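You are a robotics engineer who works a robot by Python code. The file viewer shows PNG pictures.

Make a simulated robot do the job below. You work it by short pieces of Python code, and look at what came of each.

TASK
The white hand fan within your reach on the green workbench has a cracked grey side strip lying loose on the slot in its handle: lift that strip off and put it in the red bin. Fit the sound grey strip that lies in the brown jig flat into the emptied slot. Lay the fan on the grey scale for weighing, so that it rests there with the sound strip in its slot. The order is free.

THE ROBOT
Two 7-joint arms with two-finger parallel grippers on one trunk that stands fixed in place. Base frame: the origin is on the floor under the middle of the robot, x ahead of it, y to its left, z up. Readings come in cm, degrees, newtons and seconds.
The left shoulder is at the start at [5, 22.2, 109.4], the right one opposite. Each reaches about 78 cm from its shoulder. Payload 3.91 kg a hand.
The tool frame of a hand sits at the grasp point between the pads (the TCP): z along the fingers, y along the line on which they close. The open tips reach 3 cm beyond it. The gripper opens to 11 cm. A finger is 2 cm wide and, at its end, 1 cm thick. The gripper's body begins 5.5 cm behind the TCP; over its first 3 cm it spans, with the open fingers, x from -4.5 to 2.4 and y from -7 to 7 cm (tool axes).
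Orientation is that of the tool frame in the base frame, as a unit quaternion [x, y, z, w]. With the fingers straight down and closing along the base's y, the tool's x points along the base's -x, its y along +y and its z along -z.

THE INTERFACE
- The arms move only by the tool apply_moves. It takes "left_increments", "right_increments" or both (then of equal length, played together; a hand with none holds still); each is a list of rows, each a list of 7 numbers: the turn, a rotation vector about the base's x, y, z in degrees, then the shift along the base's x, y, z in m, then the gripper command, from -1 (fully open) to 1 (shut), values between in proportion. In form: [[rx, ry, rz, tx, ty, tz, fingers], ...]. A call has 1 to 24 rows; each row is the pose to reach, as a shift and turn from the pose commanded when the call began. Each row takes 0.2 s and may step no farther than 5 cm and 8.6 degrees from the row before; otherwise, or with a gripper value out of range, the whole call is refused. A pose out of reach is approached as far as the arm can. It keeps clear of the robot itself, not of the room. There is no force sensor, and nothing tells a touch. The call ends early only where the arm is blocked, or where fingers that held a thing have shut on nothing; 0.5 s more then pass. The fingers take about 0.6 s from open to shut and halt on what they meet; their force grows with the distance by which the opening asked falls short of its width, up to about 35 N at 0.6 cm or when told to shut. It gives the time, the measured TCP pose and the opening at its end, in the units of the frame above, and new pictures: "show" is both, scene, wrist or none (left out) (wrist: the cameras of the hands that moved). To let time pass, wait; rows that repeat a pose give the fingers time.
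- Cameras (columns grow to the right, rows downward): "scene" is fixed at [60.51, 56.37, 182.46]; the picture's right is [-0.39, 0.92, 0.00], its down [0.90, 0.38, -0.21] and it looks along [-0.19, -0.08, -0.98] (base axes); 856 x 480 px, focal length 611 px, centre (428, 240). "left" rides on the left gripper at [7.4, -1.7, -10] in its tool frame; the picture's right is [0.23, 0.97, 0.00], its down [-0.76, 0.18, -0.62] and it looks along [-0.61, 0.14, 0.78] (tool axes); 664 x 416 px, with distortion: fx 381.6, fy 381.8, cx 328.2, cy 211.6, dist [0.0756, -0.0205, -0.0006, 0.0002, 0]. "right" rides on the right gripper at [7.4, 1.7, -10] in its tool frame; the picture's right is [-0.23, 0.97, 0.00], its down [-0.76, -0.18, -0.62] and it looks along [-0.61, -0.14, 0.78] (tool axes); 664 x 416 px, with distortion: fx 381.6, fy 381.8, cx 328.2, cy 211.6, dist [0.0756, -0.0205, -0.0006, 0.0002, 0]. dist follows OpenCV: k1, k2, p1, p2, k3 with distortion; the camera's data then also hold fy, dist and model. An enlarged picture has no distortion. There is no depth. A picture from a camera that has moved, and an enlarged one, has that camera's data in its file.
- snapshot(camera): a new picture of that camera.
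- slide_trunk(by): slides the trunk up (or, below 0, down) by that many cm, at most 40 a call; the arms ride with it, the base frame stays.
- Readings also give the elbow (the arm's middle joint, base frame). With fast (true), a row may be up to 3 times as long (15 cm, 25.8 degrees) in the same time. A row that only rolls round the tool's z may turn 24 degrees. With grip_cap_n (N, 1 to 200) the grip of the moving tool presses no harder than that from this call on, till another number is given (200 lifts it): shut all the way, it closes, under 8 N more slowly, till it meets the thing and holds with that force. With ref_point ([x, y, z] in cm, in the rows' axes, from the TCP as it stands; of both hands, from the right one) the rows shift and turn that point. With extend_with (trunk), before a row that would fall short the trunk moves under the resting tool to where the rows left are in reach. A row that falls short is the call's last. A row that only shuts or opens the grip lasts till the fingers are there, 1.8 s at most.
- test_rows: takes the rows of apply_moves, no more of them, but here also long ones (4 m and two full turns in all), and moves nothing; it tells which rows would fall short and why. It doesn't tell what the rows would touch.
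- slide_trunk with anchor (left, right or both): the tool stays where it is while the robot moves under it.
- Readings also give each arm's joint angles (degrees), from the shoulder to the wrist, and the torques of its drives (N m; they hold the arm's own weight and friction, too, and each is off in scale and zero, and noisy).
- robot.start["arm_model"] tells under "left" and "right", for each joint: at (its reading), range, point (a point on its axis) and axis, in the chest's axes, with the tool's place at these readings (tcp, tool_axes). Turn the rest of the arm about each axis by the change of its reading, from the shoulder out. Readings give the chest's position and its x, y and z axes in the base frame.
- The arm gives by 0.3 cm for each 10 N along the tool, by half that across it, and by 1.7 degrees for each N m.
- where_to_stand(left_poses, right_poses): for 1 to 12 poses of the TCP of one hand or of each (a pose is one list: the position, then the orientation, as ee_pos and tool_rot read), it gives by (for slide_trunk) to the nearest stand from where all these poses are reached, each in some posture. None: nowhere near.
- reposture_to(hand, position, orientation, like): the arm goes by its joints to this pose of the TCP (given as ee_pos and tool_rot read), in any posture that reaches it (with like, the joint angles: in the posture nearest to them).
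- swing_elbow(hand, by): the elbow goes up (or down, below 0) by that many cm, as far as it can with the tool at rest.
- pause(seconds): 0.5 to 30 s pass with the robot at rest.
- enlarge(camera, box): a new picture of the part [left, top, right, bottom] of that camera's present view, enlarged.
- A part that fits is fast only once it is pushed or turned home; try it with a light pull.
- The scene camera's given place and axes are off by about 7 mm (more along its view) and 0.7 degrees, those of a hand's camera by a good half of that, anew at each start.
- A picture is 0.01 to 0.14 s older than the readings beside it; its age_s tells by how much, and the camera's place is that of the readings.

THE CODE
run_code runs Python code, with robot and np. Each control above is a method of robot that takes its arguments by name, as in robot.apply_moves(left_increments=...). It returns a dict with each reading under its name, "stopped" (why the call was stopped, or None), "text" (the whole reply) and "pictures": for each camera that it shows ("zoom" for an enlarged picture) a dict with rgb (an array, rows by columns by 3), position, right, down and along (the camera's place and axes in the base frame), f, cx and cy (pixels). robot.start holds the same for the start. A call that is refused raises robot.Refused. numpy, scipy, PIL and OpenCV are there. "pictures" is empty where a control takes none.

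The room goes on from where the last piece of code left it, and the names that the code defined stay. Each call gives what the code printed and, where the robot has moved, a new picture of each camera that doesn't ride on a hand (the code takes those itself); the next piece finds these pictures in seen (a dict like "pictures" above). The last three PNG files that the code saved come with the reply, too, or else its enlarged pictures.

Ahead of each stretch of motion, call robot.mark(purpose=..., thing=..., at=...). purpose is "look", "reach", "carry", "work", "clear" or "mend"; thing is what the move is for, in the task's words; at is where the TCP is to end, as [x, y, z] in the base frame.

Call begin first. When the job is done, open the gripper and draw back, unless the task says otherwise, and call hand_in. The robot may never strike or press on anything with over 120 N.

Request:
begin()

```text
The code runs in /workdir/runs/start0.
time_s: 0.0
left_ee_pos: [27.19, 29.92, 110.54]
left_tool_rot: [0.0, 1.0, 0.0, 0.0]
left_grip_width: 10.97
left_joint angles: [2.4, 115.7, 31.1, 124.4, -49.4, 99.7, -135.2]
left_joint torques: [4.76, 6.87, 3.35, -3.44, 0.03, 0.0, -0.05]
left_elbow: [6.0, 48.65, 123.24]
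right_ee_pos: [40.2, 2.27, 106.73]
right_tool_rot: [-0.001, 1.0, -0.001, 0.001]
right_grip_width: 11.0
right_joint angles: [113.7, 9.4, -88.5, 84.8, -67.0, 97.2, -102.9]
right_joint torques: [16.31, 1.16, 4.38, -1.06, -0.07, -0.06, -0.01]
right_elbow: [32.28, -24.96, 121.4]
trunk travel left (down, up): [-33.6, 14.7]
chest position: [0.01, -0.05, 109.5]
chest axes: [[1.0, 0.0004, 0.0], [-0.0004, 1.0, 0.0], [0.0, 0.0, 1.0]]
at 0 s; pictures: scene
```

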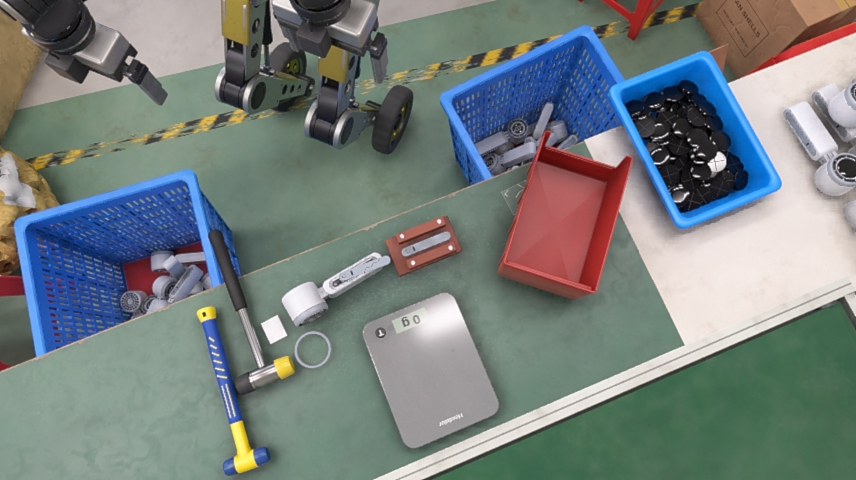

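```python
import numpy as np, cv2
from PIL import Image
print(robot.start.keys())
for k,v in robot.start.items():
    if k not in('pictures',): print(k,v)
p=robot.start['pictures']['scene']
print({k:v for k,v in p.items() if k!='rgb'})
def save(p,name):
    Image.fromarray(np.asarray(p['rgb']).astype(np.uint8)).save(name)
z1=robot.enlarge(camera='scene',box=[270,235,410,335])['pictures']['zoom'];save(z1,'z1.png')
z2=robot.enlarge(camera='scene',box=[360,195,480,295])['pictures']['zoom'];save(z2,'z2.png')
z3=robot.enlarge(camera='scene',box=[250,120,650,460])['pictures']['zoom'];save(z3,'z3.png')
print({k:v for k,v in z1.items() if k!='rgb'}, z1['rgb'].shape)
```

```text
dict_keys(['stopped', 'text', 'time_s', 'left_ee_pos', 'left_tool_rot', 'left_grip_width', 'left_joint angles', 'left_joint torques', 'left_elbow', 'right_ee_pos', 'right_tool_rot', 'right_grip_width', 'right_joint angles', 'right_joint torques', 'right_elbow', 'trunk travel left (down, up)', 'chest position', 'chest axes', 'pictures', 'arm_model'])
stopped None
text time_s: 0.0
left_ee_pos: [27.19, 29.92, 110.54]
left_tool_rot: [0.0, 1.0, 0.0, 0.0]
left_grip_width: 10.97
left_joint angles: [2.4, 115.7, 31.1, 124.4, -49.4, 99.7, -135.2]
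left_joint torques: [4.76, 6.87, 3.35, -3.44, 0.03, 0.0, -0.05]
left_elbow: [6.0, 48.65, 123.24]
right_ee_pos: [40.2, 2.27, 106.73]
right_tool_rot: [-0.001, 1.0, -0.001, 0.001]
right_grip_width: 11.0
right_joint angles: [113.7, 9.4, -88.5, 84.8, -67.0, 97.2, -102.9]
right_joint torques: [16.31, 1.16, 4.38, -1.06, -0.07, -0.06, -0.01]
right_elbow: [32.28, -24.96, 121.4]
trunk travel left (down, up): [-33.6, 14.7]
chest position: [0.01, -0.05, 109.5]
chest axes: [[1.0, 0.0004, 0.0], [-0.0004, 1.0, 0.0], [0.0, 0.0, 1.0]]
time_s 0.0
left_ee_pos [27.19, 29.92, 110.54]
left_tool_rot [0.0, 1.0, 0.0, 0.0]
left_grip_width 10.97
left_joint angles [2.4, 115.7, 31.1, 124.4, -49.4, 99.7, -135.2]
left_joint torques [4.76, 6.87, 3.35, -3.44, 0.03, 0.0, -0.05]
left_elbow [6.0, 48.65, 123.24]
right_ee_pos [40.2, 2.27, 106.73]
right_tool_rot [-0.001, 1.0, -0.001, 0.001]
right_grip_width 11.0
right_joint angles [113.7, 9.4, -88.5, 84.8, -67.0, 97.2, -102.9]
right_joint torques [16.31, 1.16, 4.38, -1.06, -0.07, -0.06, -0.01]
right_elbow [32.28, -24.96, 121.4]
trunk travel left (down, up) [-33.6, 14.7]
chest position [0.01, -0.05, 109.5]
chest axes [[1.0, 0.0004, 0.0], [-0.0004, 1.0, 0.0], [0.0, 0.0, 1.0]]
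arm_model {'left': {'at': [2.43, 115.74, 31.13, 124.42, -49.4, 99.71, -135.19], 'range': [[-66.0, 170.0], [-23.0, 147.0], [-147.0, 147.0], [2.0, 144.0], [-164.0, 164.0], [-115.0, 115.0], [-172.0, 172.0]], 'point': [[5.0, 15.78, 0.0], [5.0, 22.22, 0.0], [4.84, 30.27, 3.87], [6.12, 48.58, 13.91], [13.49, 43.42, 16.75], [27.19, 29.82, 20.05], [27.19, 29.82, 14.55]], 'axis': [[0.0, -1.0, 0.0], [0.9991, 0.0, 0.0423], [0.0184, -0.9008, -0.4338], [0.5492, 0.3717, -0.7485], [-0.6996, 0.6944, -0.1686], [0.7044, 0.7098, 0.0], [0.0, 0.0, 1.0]], 'slides': [False, False, False, False, False, False, False], 'tcp': [27.19, 29.82, 1.05], 'tool_axes': [[-1.0, -0.0004, 0.0], [-0.0004, 1.0, 0.0], [0.0, 0.0, -1.0]]}, 'right': {'at': [113.74, 9.42, -88.52, 84.78, -67.02, 97.19, -102.89], 'range': [[-66.0, 170.0], [-23.0, 147.0], [-147.0, 147.0], [2.0, 144.0], [-164.0, 164.0], [-115.0, 115.0], [-172.0, 172.0]], 'point': [[5.0, -15.78, 0.0], [5.0, -22.22, 0.0], [13.06, -23.69, 3.55], [32.15, -25.12, 12.0], [35.96, -16.72, 13.93], [40.29, 2.23, 16.38], [40.29, 2.23, 10.88]], 'axis': [[0.0, -1.0, 0.0], [0.4026, 0.0, -0.9154], [0.903, -0.1637, 0.3972], [-0.4063, -0.0255, 0.9134], [0.221, 0.9672, 0.1253], [-0.9749, 0.2227, 0.0], [0.0, 0.0001, -1.0]], 'slides': [False, False, False, False, False, False, False], 'tcp': [40.29, 2.23, -2.62], 'tool_axes': [[-1.0, -0.0003, 0.0], [-0.0003, 1.0, 0.0001], [0.0, 0.0001, -1.0]]}}
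{'position': array([ 60.51,  56.37, 182.46]), 'right': array([-0.3876,  0.9218,  0.    ]), 'down': array([ 0.9016,  0.3791, -0.2086]), 'along': array([-0.1923, -0.0808, -0.978 ]), 'f': 611.0, 'cx': 428.0, 'cy': 240.0, 'age_s': 0.051}
{'position': array([ 60.51,  56.37, 182.46]), 'right': array([-0.3876,  0.9218,  0.    ]), 'down': array([ 0.9016,  0.3791, -0.2086]), 'along': array([-0.1923, -0.0808, -0.978 ]), 'f': 2932.7, 'cx': 850.4, 'cy': 24.0, 'age_s': 0.051} (480, 856, 3)
at 0 s; pictures: z1.png, z2.png, z3.png
```

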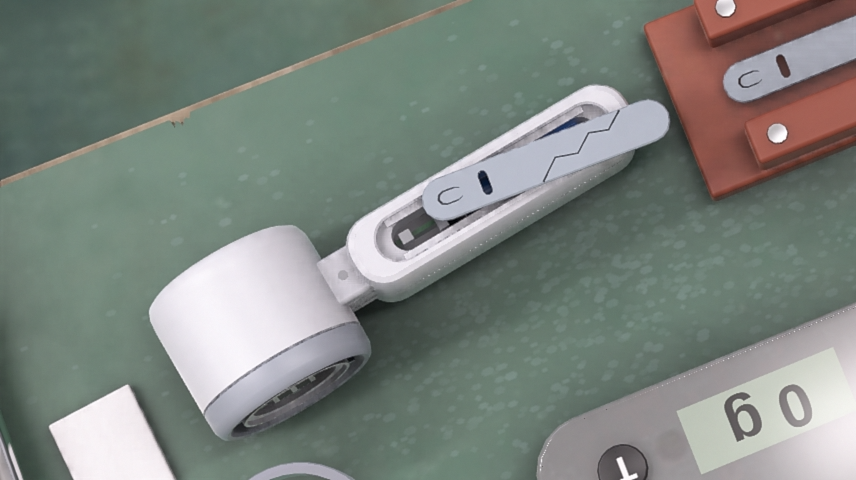

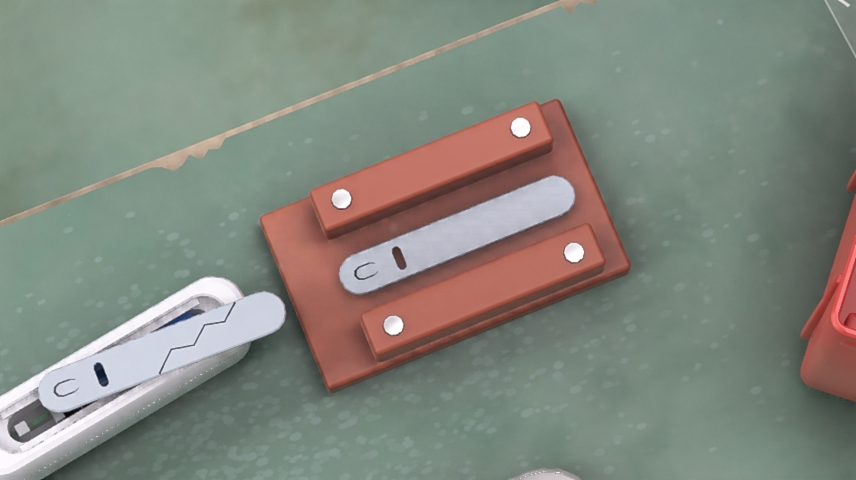

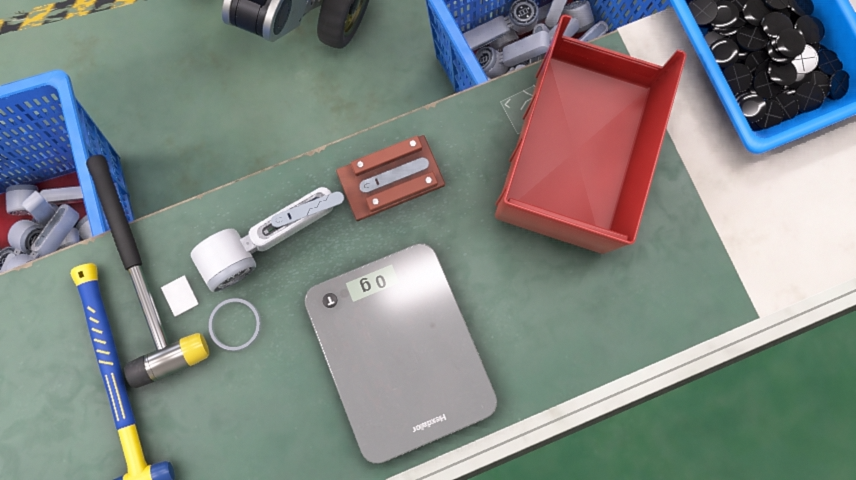

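```python
L0=robot.snapshot(camera='left')['pictures']['left'];save(L0,'l0.png')
R0=robot.snapshot(camera='right')['pictures']['right'];save(R0,'r0.png')
for p in (L0,R0): print({k:v for k,v in p.items() if k!='rgb'})
S0=robot.start['pictures']['scene']
def ray(p,u,v):
    fx=p['f'];fy=p.get('fy',fx)
    if 'dist' in p and p['dist'] is not None:
        K=np.array([[fx,0,p['cx']],[0,fy,p['cy']],[0,0,1.]])
        x,y=cv2.undistortPoints(np.array([[[u,v]]],float),K,np.array(p['dist'],float))[0,0]
    else: x=(u-p['cx'])/fx;y=(v-p['cy'])/fy
    d=np.array(p['along'])+x*np.array(p['right'])+y*np.array(p['down'])
    return np.array(p['position'],float),d/np.linalg.norm(d)
def onz(p,u,v,z):
    o,d=ray(p,u,v);return o+d*(z-o[2])/d[2]
for z in (70,75,80,85):
    print(z,[onz(S0,u,v,z).round(1) for u,v in [(305,300),(360,270),(425,245),(430,370),(565,220)]])
```

```text
{'position': array([ 19.8 ,  28.07, 120.51]), 'right': array([-2.287e-01,  9.735e-01, -1.000e-04]), 'down': array([0.7614, 0.1789, 0.6231]), 'along': array([ 0.6066,  0.1425, -0.7822]), 'f': 381.6, 'cx': 328.2, 'cy': 211.6, 'fy': 381.8, 'dist': array([ 0.0756, -0.0205, -0.0006,  0.0002,  0.    ]), 'model': 'radial', 'age_s': 0.049}
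{'position': array([ 32.97,   3.83, 116.72]), 'right': array([2.250e-01, 9.743e-01, 6.000e-04]), 'down': array([ 0.7617, -0.1763,  0.6235]), 'along': array([ 0.6076, -0.1398, -0.7819]), 'f': 381.6, 'cx': 328.2, 'cy': 211.6, 'fy': 381.8, 'dist': array([ 0.0756, -0.0205, -0.0006,  0.0002,  0.    ]), 'model': 'radial', 'age_s': 0.036}
70 [array([57.6, 30.6, 70. ]), array([48.6, 37.6, 70. ]), array([39.5, 46.9, 70. ]), array([60.3, 56.7, 70. ]), array([24.8, 69.5, 70. ])]
75 [array([57.7, 31.7, 75. ]), array([49.1, 38.5, 75. ]), array([40.4, 47.4, 75. ]), array([60.3, 56.7, 75. ]), array([26.4, 68.9, 75. ])]
80 [array([57.9, 32.9, 80. ]), array([49.6, 39.3, 80. ]), array([41.4, 47.8, 80. ]), array([60.3, 56.7, 80. ]), array([27.9, 68.3, 80. ])]
85 [array([58., 34., 85.]), array([50.2, 40.1, 85. ]), array([42.3, 48.2, 85. ]), array([60.3, 56.6, 85. ]), array([29.5, 67.8, 85. ])]
at 0 s; pictures: l0.png, r0.png
```

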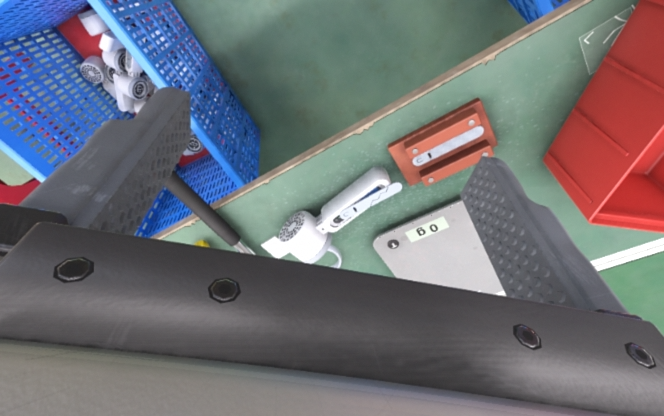

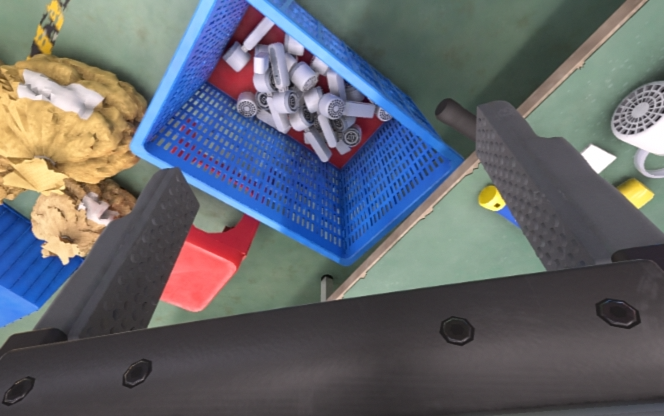

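```python
lz1=robot.enlarge(camera='left',box=[265,150,425,280])['pictures']['zoom'];save(lz1,'lz1.png')
lz2=robot.enlarge(camera='left',box=[380,90,510,195])['pictures']['zoom'];save(lz2,'lz2.png')
z4=robot.enlarge(camera='scene',box=[315,245,395,305])['pictures']['zoom'];save(z4,'z4.png')
for p in (lz1,lz2,z4,z2): print({k:v for k,v in p.items() if k!='rgb'},p['rgb'].shape)
```

```text
{'position': array([ 19.8 ,  28.07, 120.51]), 'right': array([-2.287e-01,  9.735e-01, -1.000e-04]), 'down': array([0.7614, 0.1789, 0.6231]), 'along': array([ 0.6066,  0.1425, -0.7822]), 'f': 1222.3, 'cx': 278.7, 'cy': 196.5, 'age_s': 0.049} (415, 664, 3)
{'position': array([ 19.8 ,  28.07, 120.51]), 'right': array([-2.287e-01,  9.735e-01, -1.000e-04]), 'down': array([0.7614, 0.1789, 0.6231]), 'along': array([ 0.6066,  0.1425, -0.7822]), 'f': 1520.7, 'cx': -126.8, 'cy': 479.9, 'age_s': 0.049} (415, 664, 3)
{'position': array([ 60.51,  56.37, 182.46]), 'right': array([-0.3876,  0.9218,  0.    ]), 'down': array([ 0.9016,  0.3791, -0.2086]), 'along': array([-0.1923, -0.0808, -0.978 ]), 'f': 4887.8, 'cx': 1012.0, 'cy': -40.0, 'age_s': 0.051} (480, 856, 3)
{'position': array([ 60.51,  56.37, 182.46]), 'right': array([-0.3876,  0.9218,  0.    ]), 'down': array([ 0.9016,  0.3791, -0.2086]), 'along': array([-0.1923, -0.0808, -0.978 ]), 'f': 2932.7, 'cx': 466.4, 'cy': 216.0, 'age_s': 0.051} (480, 856, 3)
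at 0 s; pictures: lz1.png, lz2.png, z4.png
```

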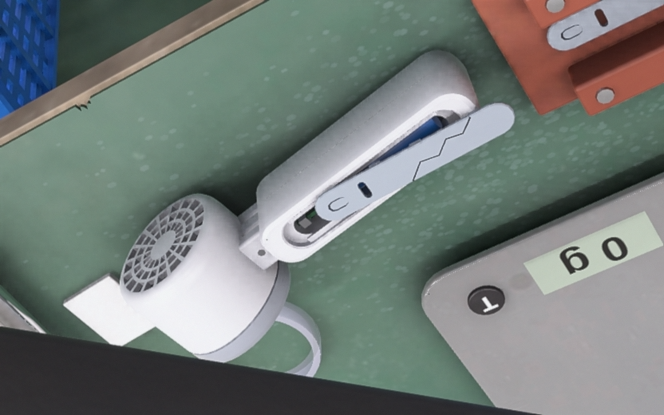

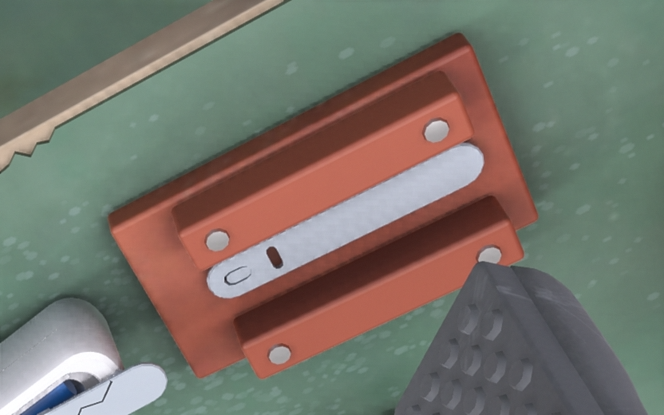

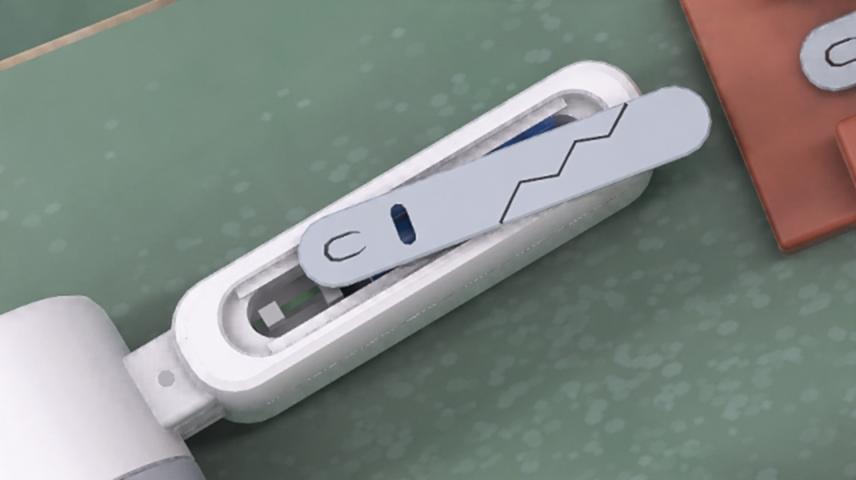

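```python
def tri(obs):
    A=np.zeros((3,3));b=np.zeros(3);rs=[]
    for p,u,v in obs:
        o,d=ray(p,u,v);M=np.eye(3)-np.outer(d,d);A+=M;b+=M@o;rs.append((o,M))
    X=np.linalg.solve(A,b)
    return X,[np.linalg.norm(M@(X-o)) for o,M in rs]
pts={
'rivA':[(z2,341,199),(lz2,217,241)],
'rivB':[(z2,520.5,127.5),(lz2,436.5,131)],
'rivC':[(z2,393,325.5),(lz2,279.5,354)],
'rivD':[(z2,574,252),(lz2,489.5,256)],
'sound_hole':[(z2,399.5,258),(lz2,274.5,257)],
'jigcorner1':[(z2,261,219),(lz2,110,226)],
'jigcorner2':[(z2,329,388),(lz2,199,378)],
'crack_hole':[(z4,403,224),(lz1,364.5,190)],
'crack_a':[(z4,501,223),(lz1,413,181)],
'crack_b':[(z4,626,104),(lz1,470,117)],
'pin':[(z4,166,378.5),(lz1,262,252.5)],
'sq':[(z4,271,314),(lz1,304,222)],
'T':[(z1,622,469),(lz1,486,300)],
'chip':[(z1,178,122),(lz1,84,105)],
'paper':[(z1,130,386),(lz1,109,275)],
'paper2':[(z1,49,427),(lz1,63,303)],
}
for k,o in pts.items():
    X,e=tri(o);print(k,X.round(2),np.round(e,2))
```

```text
rivA [40.94 43.71 78.35] [0.48 0.48]
rivB [35.9  48.68 78.47] [0.5 0.5]
rivC [44.48 47.28 78.35] [0.49 0.49]
rivD [39.44 52.24 78.49] [0.5 0.5]
sound_hole [41.84 46.36 76.79] [0.48 0.48]
jigcorner1 [42.38 40.97 75.96] [0.46 0.46]
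jigcorner2 [47.24 45.86 76.33] [0.48 0.48]
crack_hole [50.43 38.58 79.81] [0.43 0.43]
crack_a [49.57 40.47 79.71] [0.44 0.44]
crack_b [46.11 41.84 79.39] [0.46 0.46]
pin [55.37 35.22 79.2 ] [0.43 0.43]
sq [53.24 36.66 79.15] [0.41 0.41]
T [57.63 46.86 77.17] [0.47 0.47]
chip [52.37 26.23 74.73] [0.43 0.43]
paper [61.92 28.89 75.22] [0.35 0.35]
paper2 [64.4  26.86 75.2 ] [0.38 0.38]
at 0 s; pictures: none, as the robot has not moved
```

```python
from scipy.spatial.transform import Rotation as Rot
def proj(p,X):
    d=np.array(X,float)-p['position'];x=d@p['right']/(d@p['along']);y=d@p['down']/(d@p['along'])
    if 'dist' in p:
        k1,k2,p1,p2,k3=p['dist'];r2=x*x+y*y;s=1+k1*r2+k2*r2*r2
        x,y=x*s+2*p1*x*y+p2*(r2+2*x*x),y*s+p1*(r2+2*y*y)+2*p2*x*y
    return np.array([p['cx']+p['f']*x,p['cy']+p.get('fy',p['f'])*y])
P0=np.array(robot.start['left_ee_pos']);Q0=Rot.from_quat(robot.start['left_tool_rot'])
f1=robot.enlarge(camera='left',box=[70,70,250,220])['pictures']['zoom']
f2=robot.enlarge(camera='left',box=[420,140,600,290])['pictures']['zoom']
for p,n,s in((f1,'f1.png',-1),(f2,'f2.png',1)):
    im=np.array(p['rgb']).astype(np.uint8).copy()
    for x in(-1,0,1):
        for z in(0,1,2,3):
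            u=proj(p,P0+Q0.apply([x,s*5.5,z]));cv2.circle(im,tuple(np.round(u).astype(int)),2,(255,0,0),-1)
    Image.fromarray(im).resize((1328,830),Image.LANCZOS).save(n)
r=robot.snapshot(camera='left');print(r['text'])
for z in(77,):
    print([onz(S0,u,v,z).round(1) for u,v in [(360,326),(451,289),(502,410),(408,451),(380,332)]])
print('bin',[onz(S0,u,v,87).round(1) for u,v in [(503,262),(596,292),(631,158),(546,131)]])
```

```text
taken
[array([58.2, 42.8, 77. ]), array([46.2, 54.7, 77. ]), array([61.7, 70.2, 77. ]), array([73.7, 58.4, 77. ]), array([57.8, 46.3, 77. ])]
bin [array([40.4, 60.8, 87. ]), array([39.2, 76. , 87. ]), array([16.1, 73.9, 87. ]), array([17.1, 59.4, 87. ])]
at 0 s; pictures: f1.png, f2.png
```

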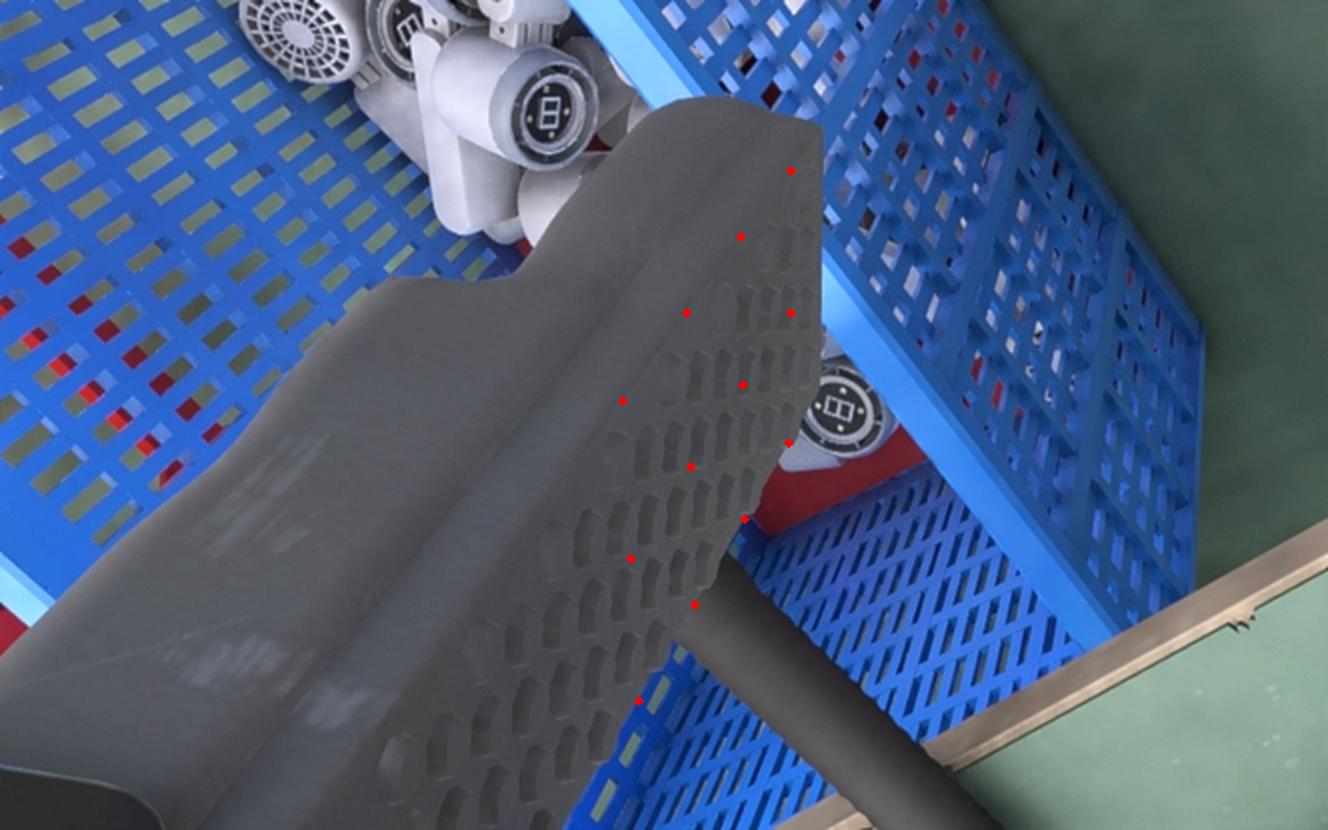

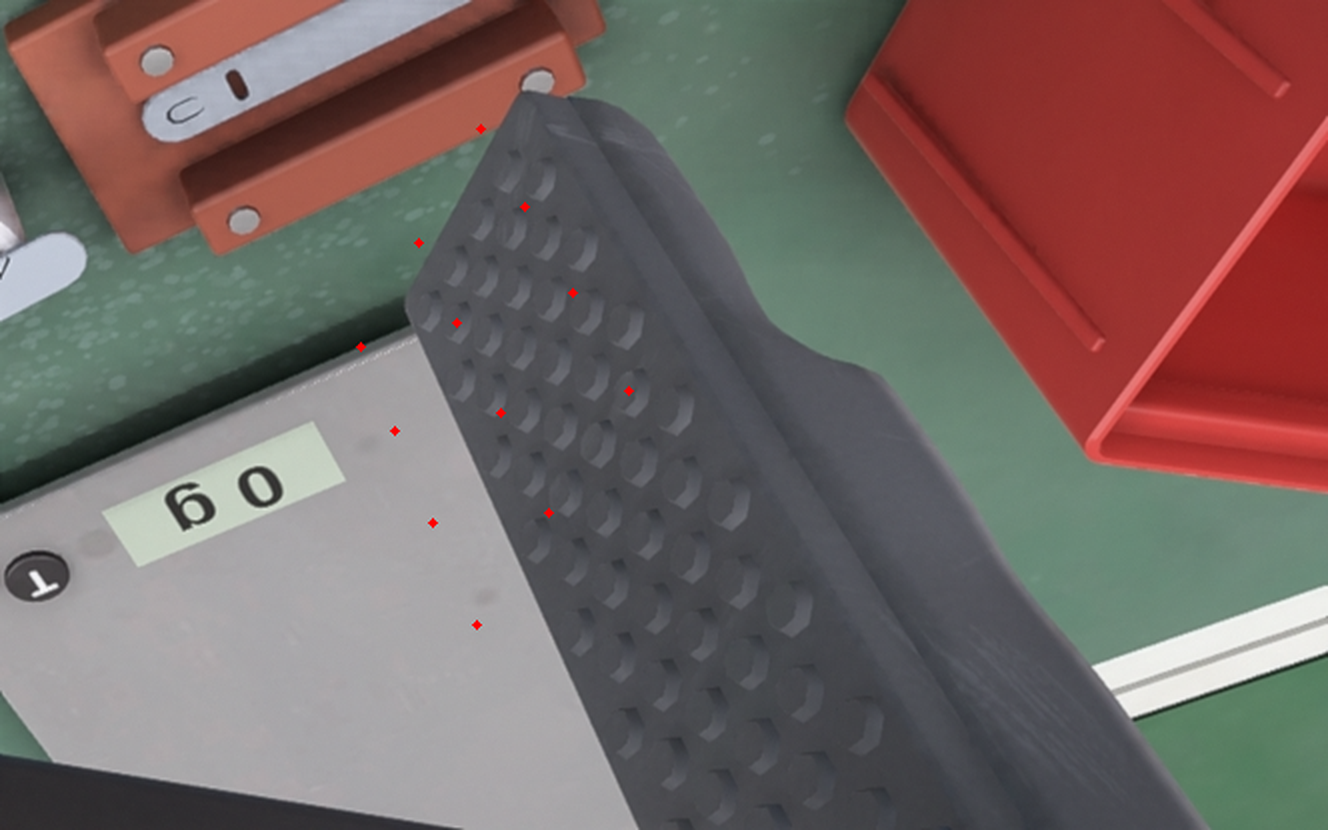

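```python
from scipy.spatial.transform import Slerp
from scipy.interpolate import PchipInterpolator, CubicSpline
RD=Rot.from_quat([0,1,0,0])
def Rz(a): return Rot.from_euler('z',a,degrees=True)
cmd={'p':P0.copy(),'R':RD,'g':-1.0}
last=robot.start
def g_of(w): return float(np.clip(1-2*w/11.0,-1,1))
def mkrows(poses):
    return [list(map(float,np.r_[(R*cmd['R'].inv()).as_rotvec(degrees=True),(np.array(p)-cmd['p'])/100,g])) for p,R,g in poses]
def path(wps,vmax=3.8,wmax=7.0,nmin=2):
    # smooth eased path through waypoints (p,R,g)
    W=[(cmd['p'],cmd['R'],cmd['g'])]+[(np.array(p,float),R,g) for p,R,g in wps]
    s=[0]
    for a,b in zip(W[:-1],W[1:]):
        s.append(s[-1]+max(np.linalg.norm(b[0]-a[0])/vmax,np.degrees((b[1]*a[1].inv()).magnitude())/wmax,0.3))
    s=np.array(s);P=PchipInterpolator(s,np.array([w[0] for w in W]));G=PchipInterpolator(s,[w[2] for w in W])
    SL=Slerp(s,Rot.concatenate([w[1] for w in W]))
    n=max(nmin,int(np.ceil(s[-1]))+2)
    v=np.minimum(1,np.minimum(np.arange(n)+0.7,n-np.arange(n)-0.3)/2.4);t=np.cumsum(v)/v.sum()*s[-1];t[-1]=s[-1]
    return [(P(x),SL(x),float(np.clip(G(x),-1,1))) for x in t]
def run(poses,**kw):
    global last
    r=robot.apply_moves(left_increments=mkrows(poses),**kw)
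    cmd['p'],cmd['R'],cmd['g']=np.array(poses[-1][0],float),poses[-1][1],poses[-1][2]
    last=r
    print('stopped',r['stopped'],'t',r['time_s'],'cmd',cmd['p'].round(2),'pos',r['left_ee_pos'],'rot err',(Rot.from_quat(r['left_tool_rot'])*cmd['R'].inv()).as_rotvec(degrees=True).round(2),'w',r['left_grip_width'])
    print(' q',r['left_joint angles'],'tq',r['left_joint torques'],'chest',r['chest position'])
    return r
def test(poses): 
    r=robot.test_rows(left_increments=mkrows(poses));print(r['text'])
views=[]
def look(name):
    p=robot.snapshot(camera='left')['pictures']['left'];save(p,name+'.png')
    views.append(dict(name=name,pic=p,P=np.array(last['left_ee_pos']),Q=Rot.from_quat(last['left_tool_rot']),w=last['left_grip_width'],cp=cmd['p'].copy(),cR=cmd['R']))
    return p
def zoom(box,name,cam='left',k=2):
    p=robot.enlarge(camera=cam,box=[int(b) for b in box])['pictures']['zoom']
    im=Image.fromarray(np.asarray(p['rgb']).astype(np.uint8))
    if k!=1: im=im.resize((im.width*k,im.height*k),Image.LANCZOS)
    if name: im.save(name+'.png')
    return p
look('v0')
R45=Rz(46)*RD
test([((43,36,95),R45,-1),((48.7,40.3,82.5),R45,-1),((30,67,95),R45,-1),((40.2,48,79.5),R45,-1)])
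ps=path([((43,36,95),R45,-1)])
print(len(ps))
robot.mark(purpose='reach',thing='cracked grey side strip',at=[48.7,40.3,82.5])
run(ps)
V1=look('v1')
print(last['text'])
```

```text
every row is in reach
9
stopped None t 2.5 cmd [43. 36. 95.] pos [43.07, 35.88, 94.96] rot err [0.11 0.04 0.05] w 10.97
 q [-35.5, 128.0, 22.9, 100.4, -61.8, 68.3, -110.0] tq [10.88, 5.5, 4.18, -2.45, -0.05, 0.04, -0.04] chest [0.0, -0.05, 109.5]
time_s: 2.5
left_ee_pos: [43.07, 35.88, 94.96]
left_tool_rot: [-0.391, 0.92, 0.001, 0.0]
left_grip_width: 10.97
left_joint angles: [-35.5, 128.0, 22.9, 100.4, -61.8, 68.3, -110.0]
left_joint torques: [10.88, 5.5, 4.18, -2.45, -0.05, 0.04, -0.04]
left_elbow: [17.42, 45.12, 123.7]
right_ee_pos: [40.2, 2.27, 106.74]
right_tool_rot: [-0.001, 1.0, -0.001, 0.001]
right_grip_width: 11.0
right_joint angles: [113.7, 9.4, -88.5, 84.8, -67.0, 97.2, -102.9]
right_joint torques: [16.19, 1.17, 4.6, -0.99, -0.03, -0.02, -0.04]
right_elbow: [32.28, -24.96, 121.4]
left joints allow a turn about the tool's z of: [60.0, -290.0]
trunk travel left (down, up): [-33.6, 14.7]
chest position: [0.0, -0.05, 109.5]
chest axes: [[1.0, 0.0, 0.0001], [0.0, 1.0, 0.0], [-0.0001, 0.0, 1.0]]
at 2 s; pictures: scene, v0.png, v1.png
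```

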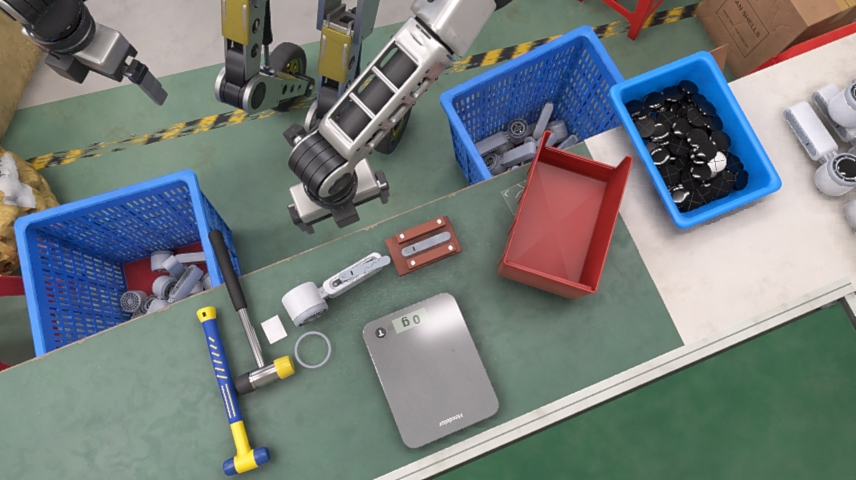

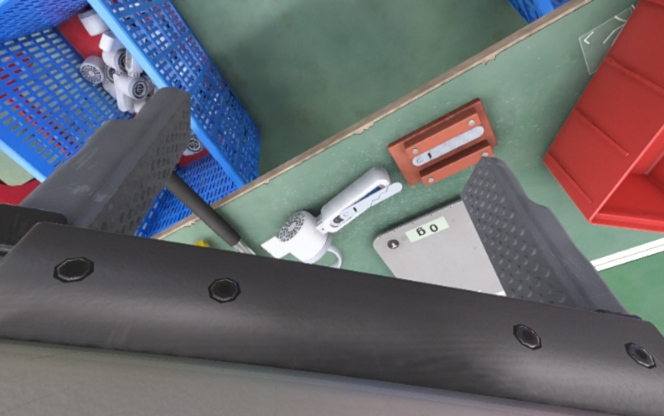

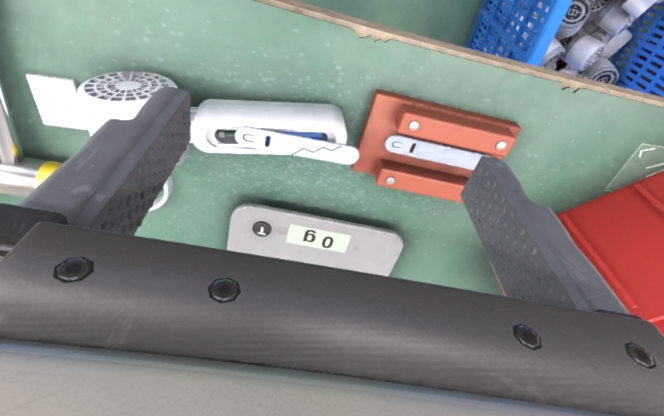

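```python
a1=zoom([185,85,371,195],'a1');a2=zoom([350,85,530,205],'a2');a3=zoom([220,190,410,290],'a3')
print(a1['position'],a1['right'],a1['down'],a1['along'])
for v in views:
    p=v['pic'];Rc=np.c_[p['right'],p['down'],p['along']]
    print(v['Q'].inv().apply(p['position']-v['P']).round(3),(v['Q'].inv().as_matrix()@Rc).T.round(4))
```

```text
[ 39.11  29.37 104.84] [-0.8586  0.5128  0.0014] [0.4012 0.6699 0.6247] [ 0.3194  0.5369 -0.7808]
[ 7.39 -1.85 -9.97] [[ 2.287e-01  9.735e-01  1.000e-04]
 [-7.614e-01  1.789e-01 -6.231e-01]
 [-6.066e-01  1.425e-01  7.822e-01]]
[ 7.428 -1.649 -9.889] [[ 2.267e-01  9.740e-01  2.000e-04]
 [-7.612e-01  1.772e-01 -6.238e-01]
 [-6.076e-01  1.412e-01  7.815e-01]]
at 2 s; pictures: a1.png, a2.png, a3.png
```

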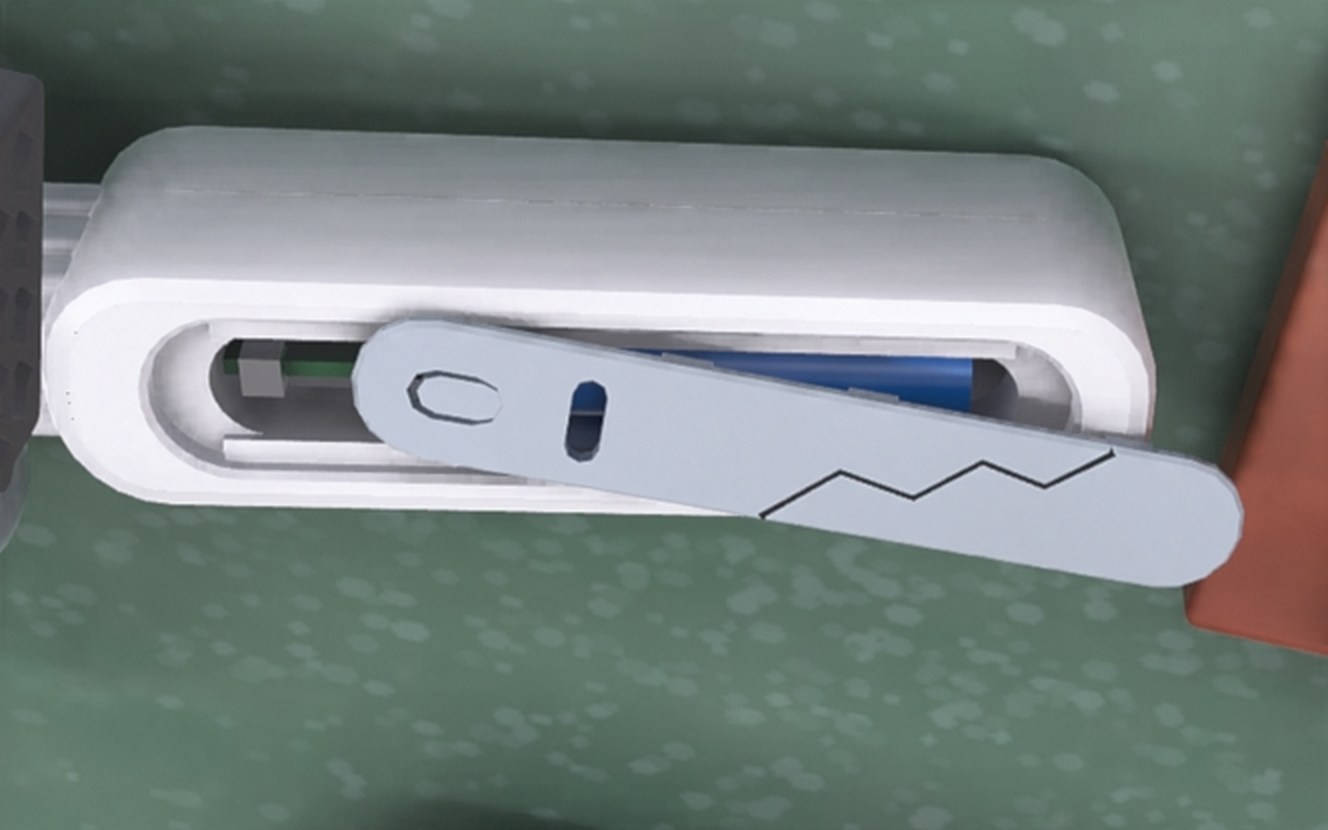

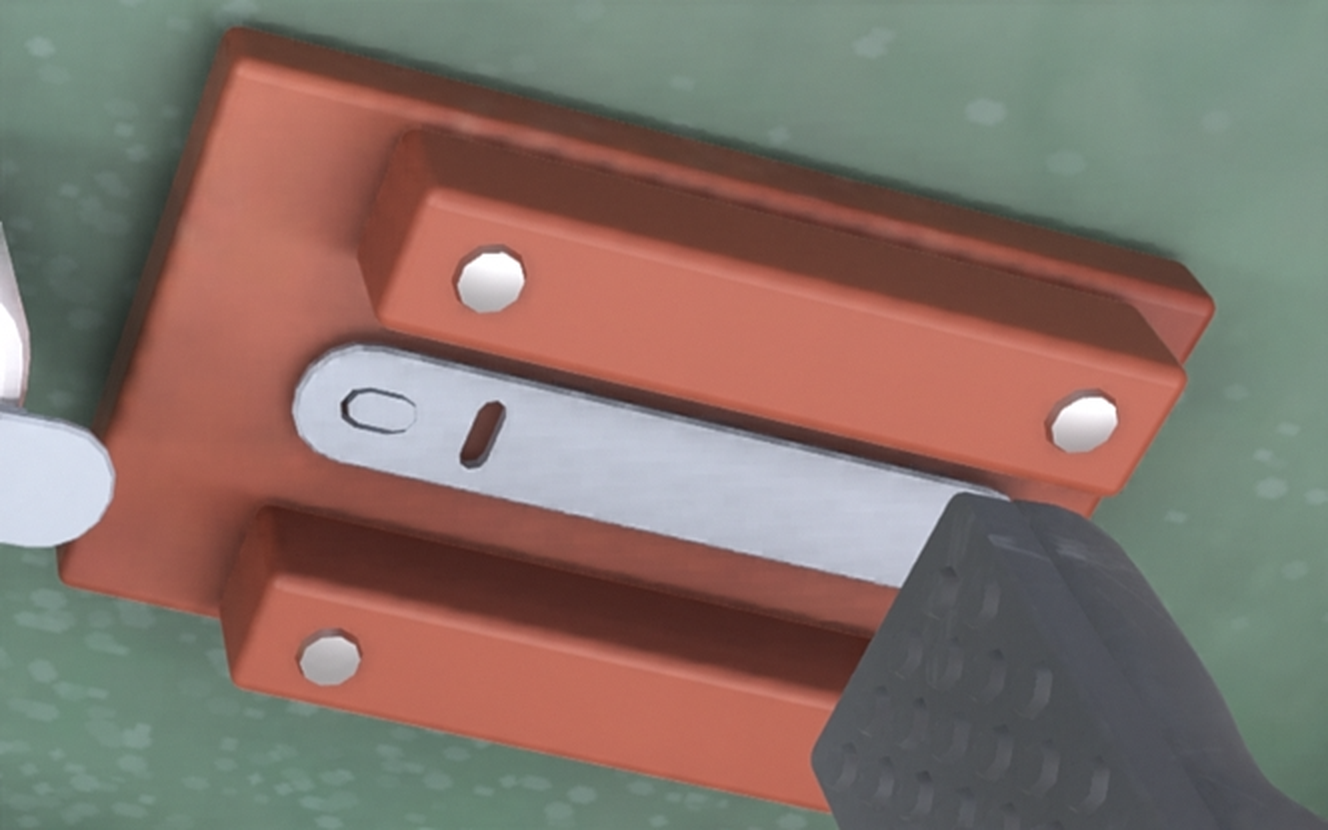

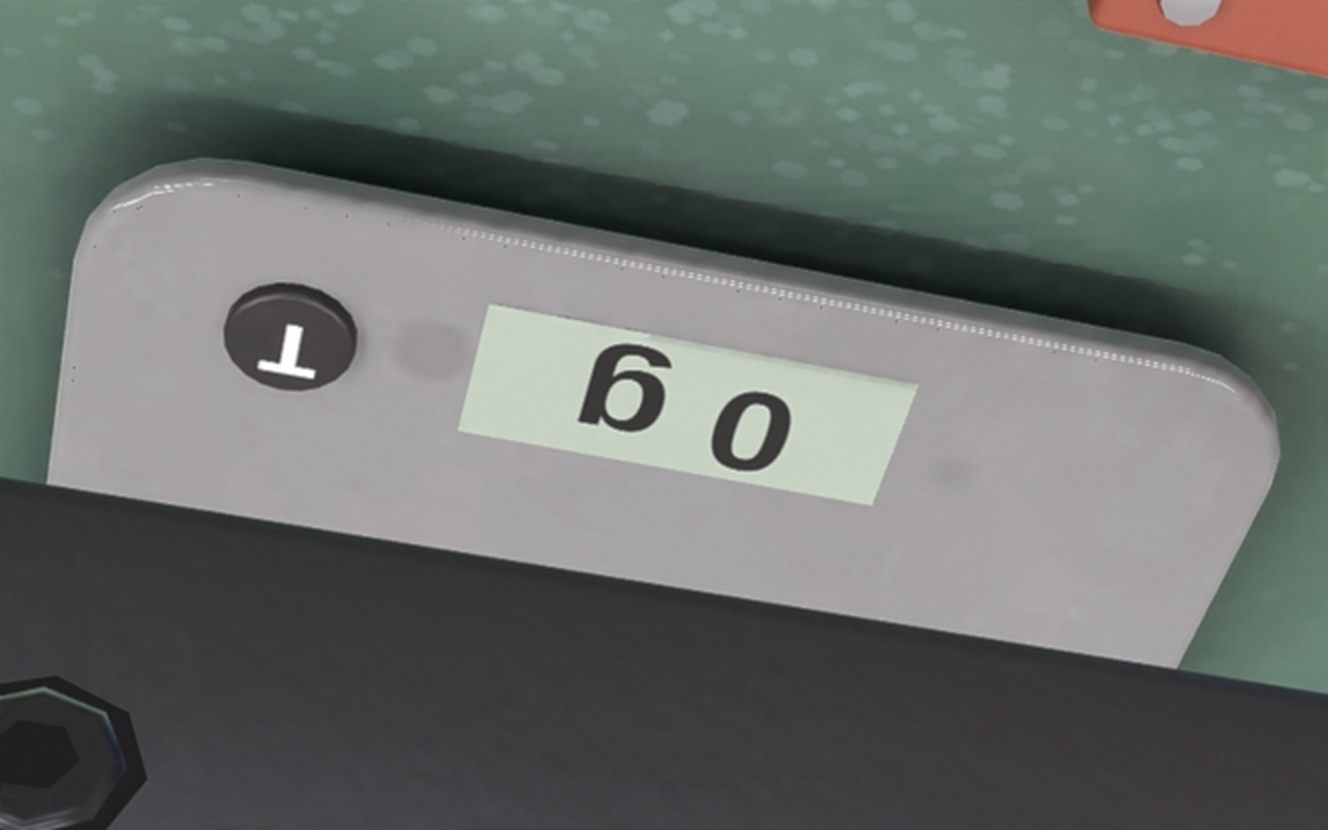

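```python
def enh(p,name,lo=50,hi=130,k=2):
    im=np.clip((np.asarray(p['rgb']).astype(float)-lo)/(hi-lo)*255,0,255).astype(np.uint8)
    Image.fromarray(im).resize((im.shape[1]*k,im.shape[0]*k),Image.LANCZOS).save(name+'.png')
fa=zoom([110,80,240,180],None);fb=zoom([430,148,560,238],None)
enh(fa,'fa');enh(fb,'fb')
for p in(fa,fb):print(p['f'],p['cx'],p['cy'],p['position'])
```

```text
1599.2 961.7 544.2 [ 39.11  29.37 104.84]
1773.8 -428.6 293.0 [ 39.11  29.37 104.84]
at 2 s; pictures: fa.png, fb.png
```

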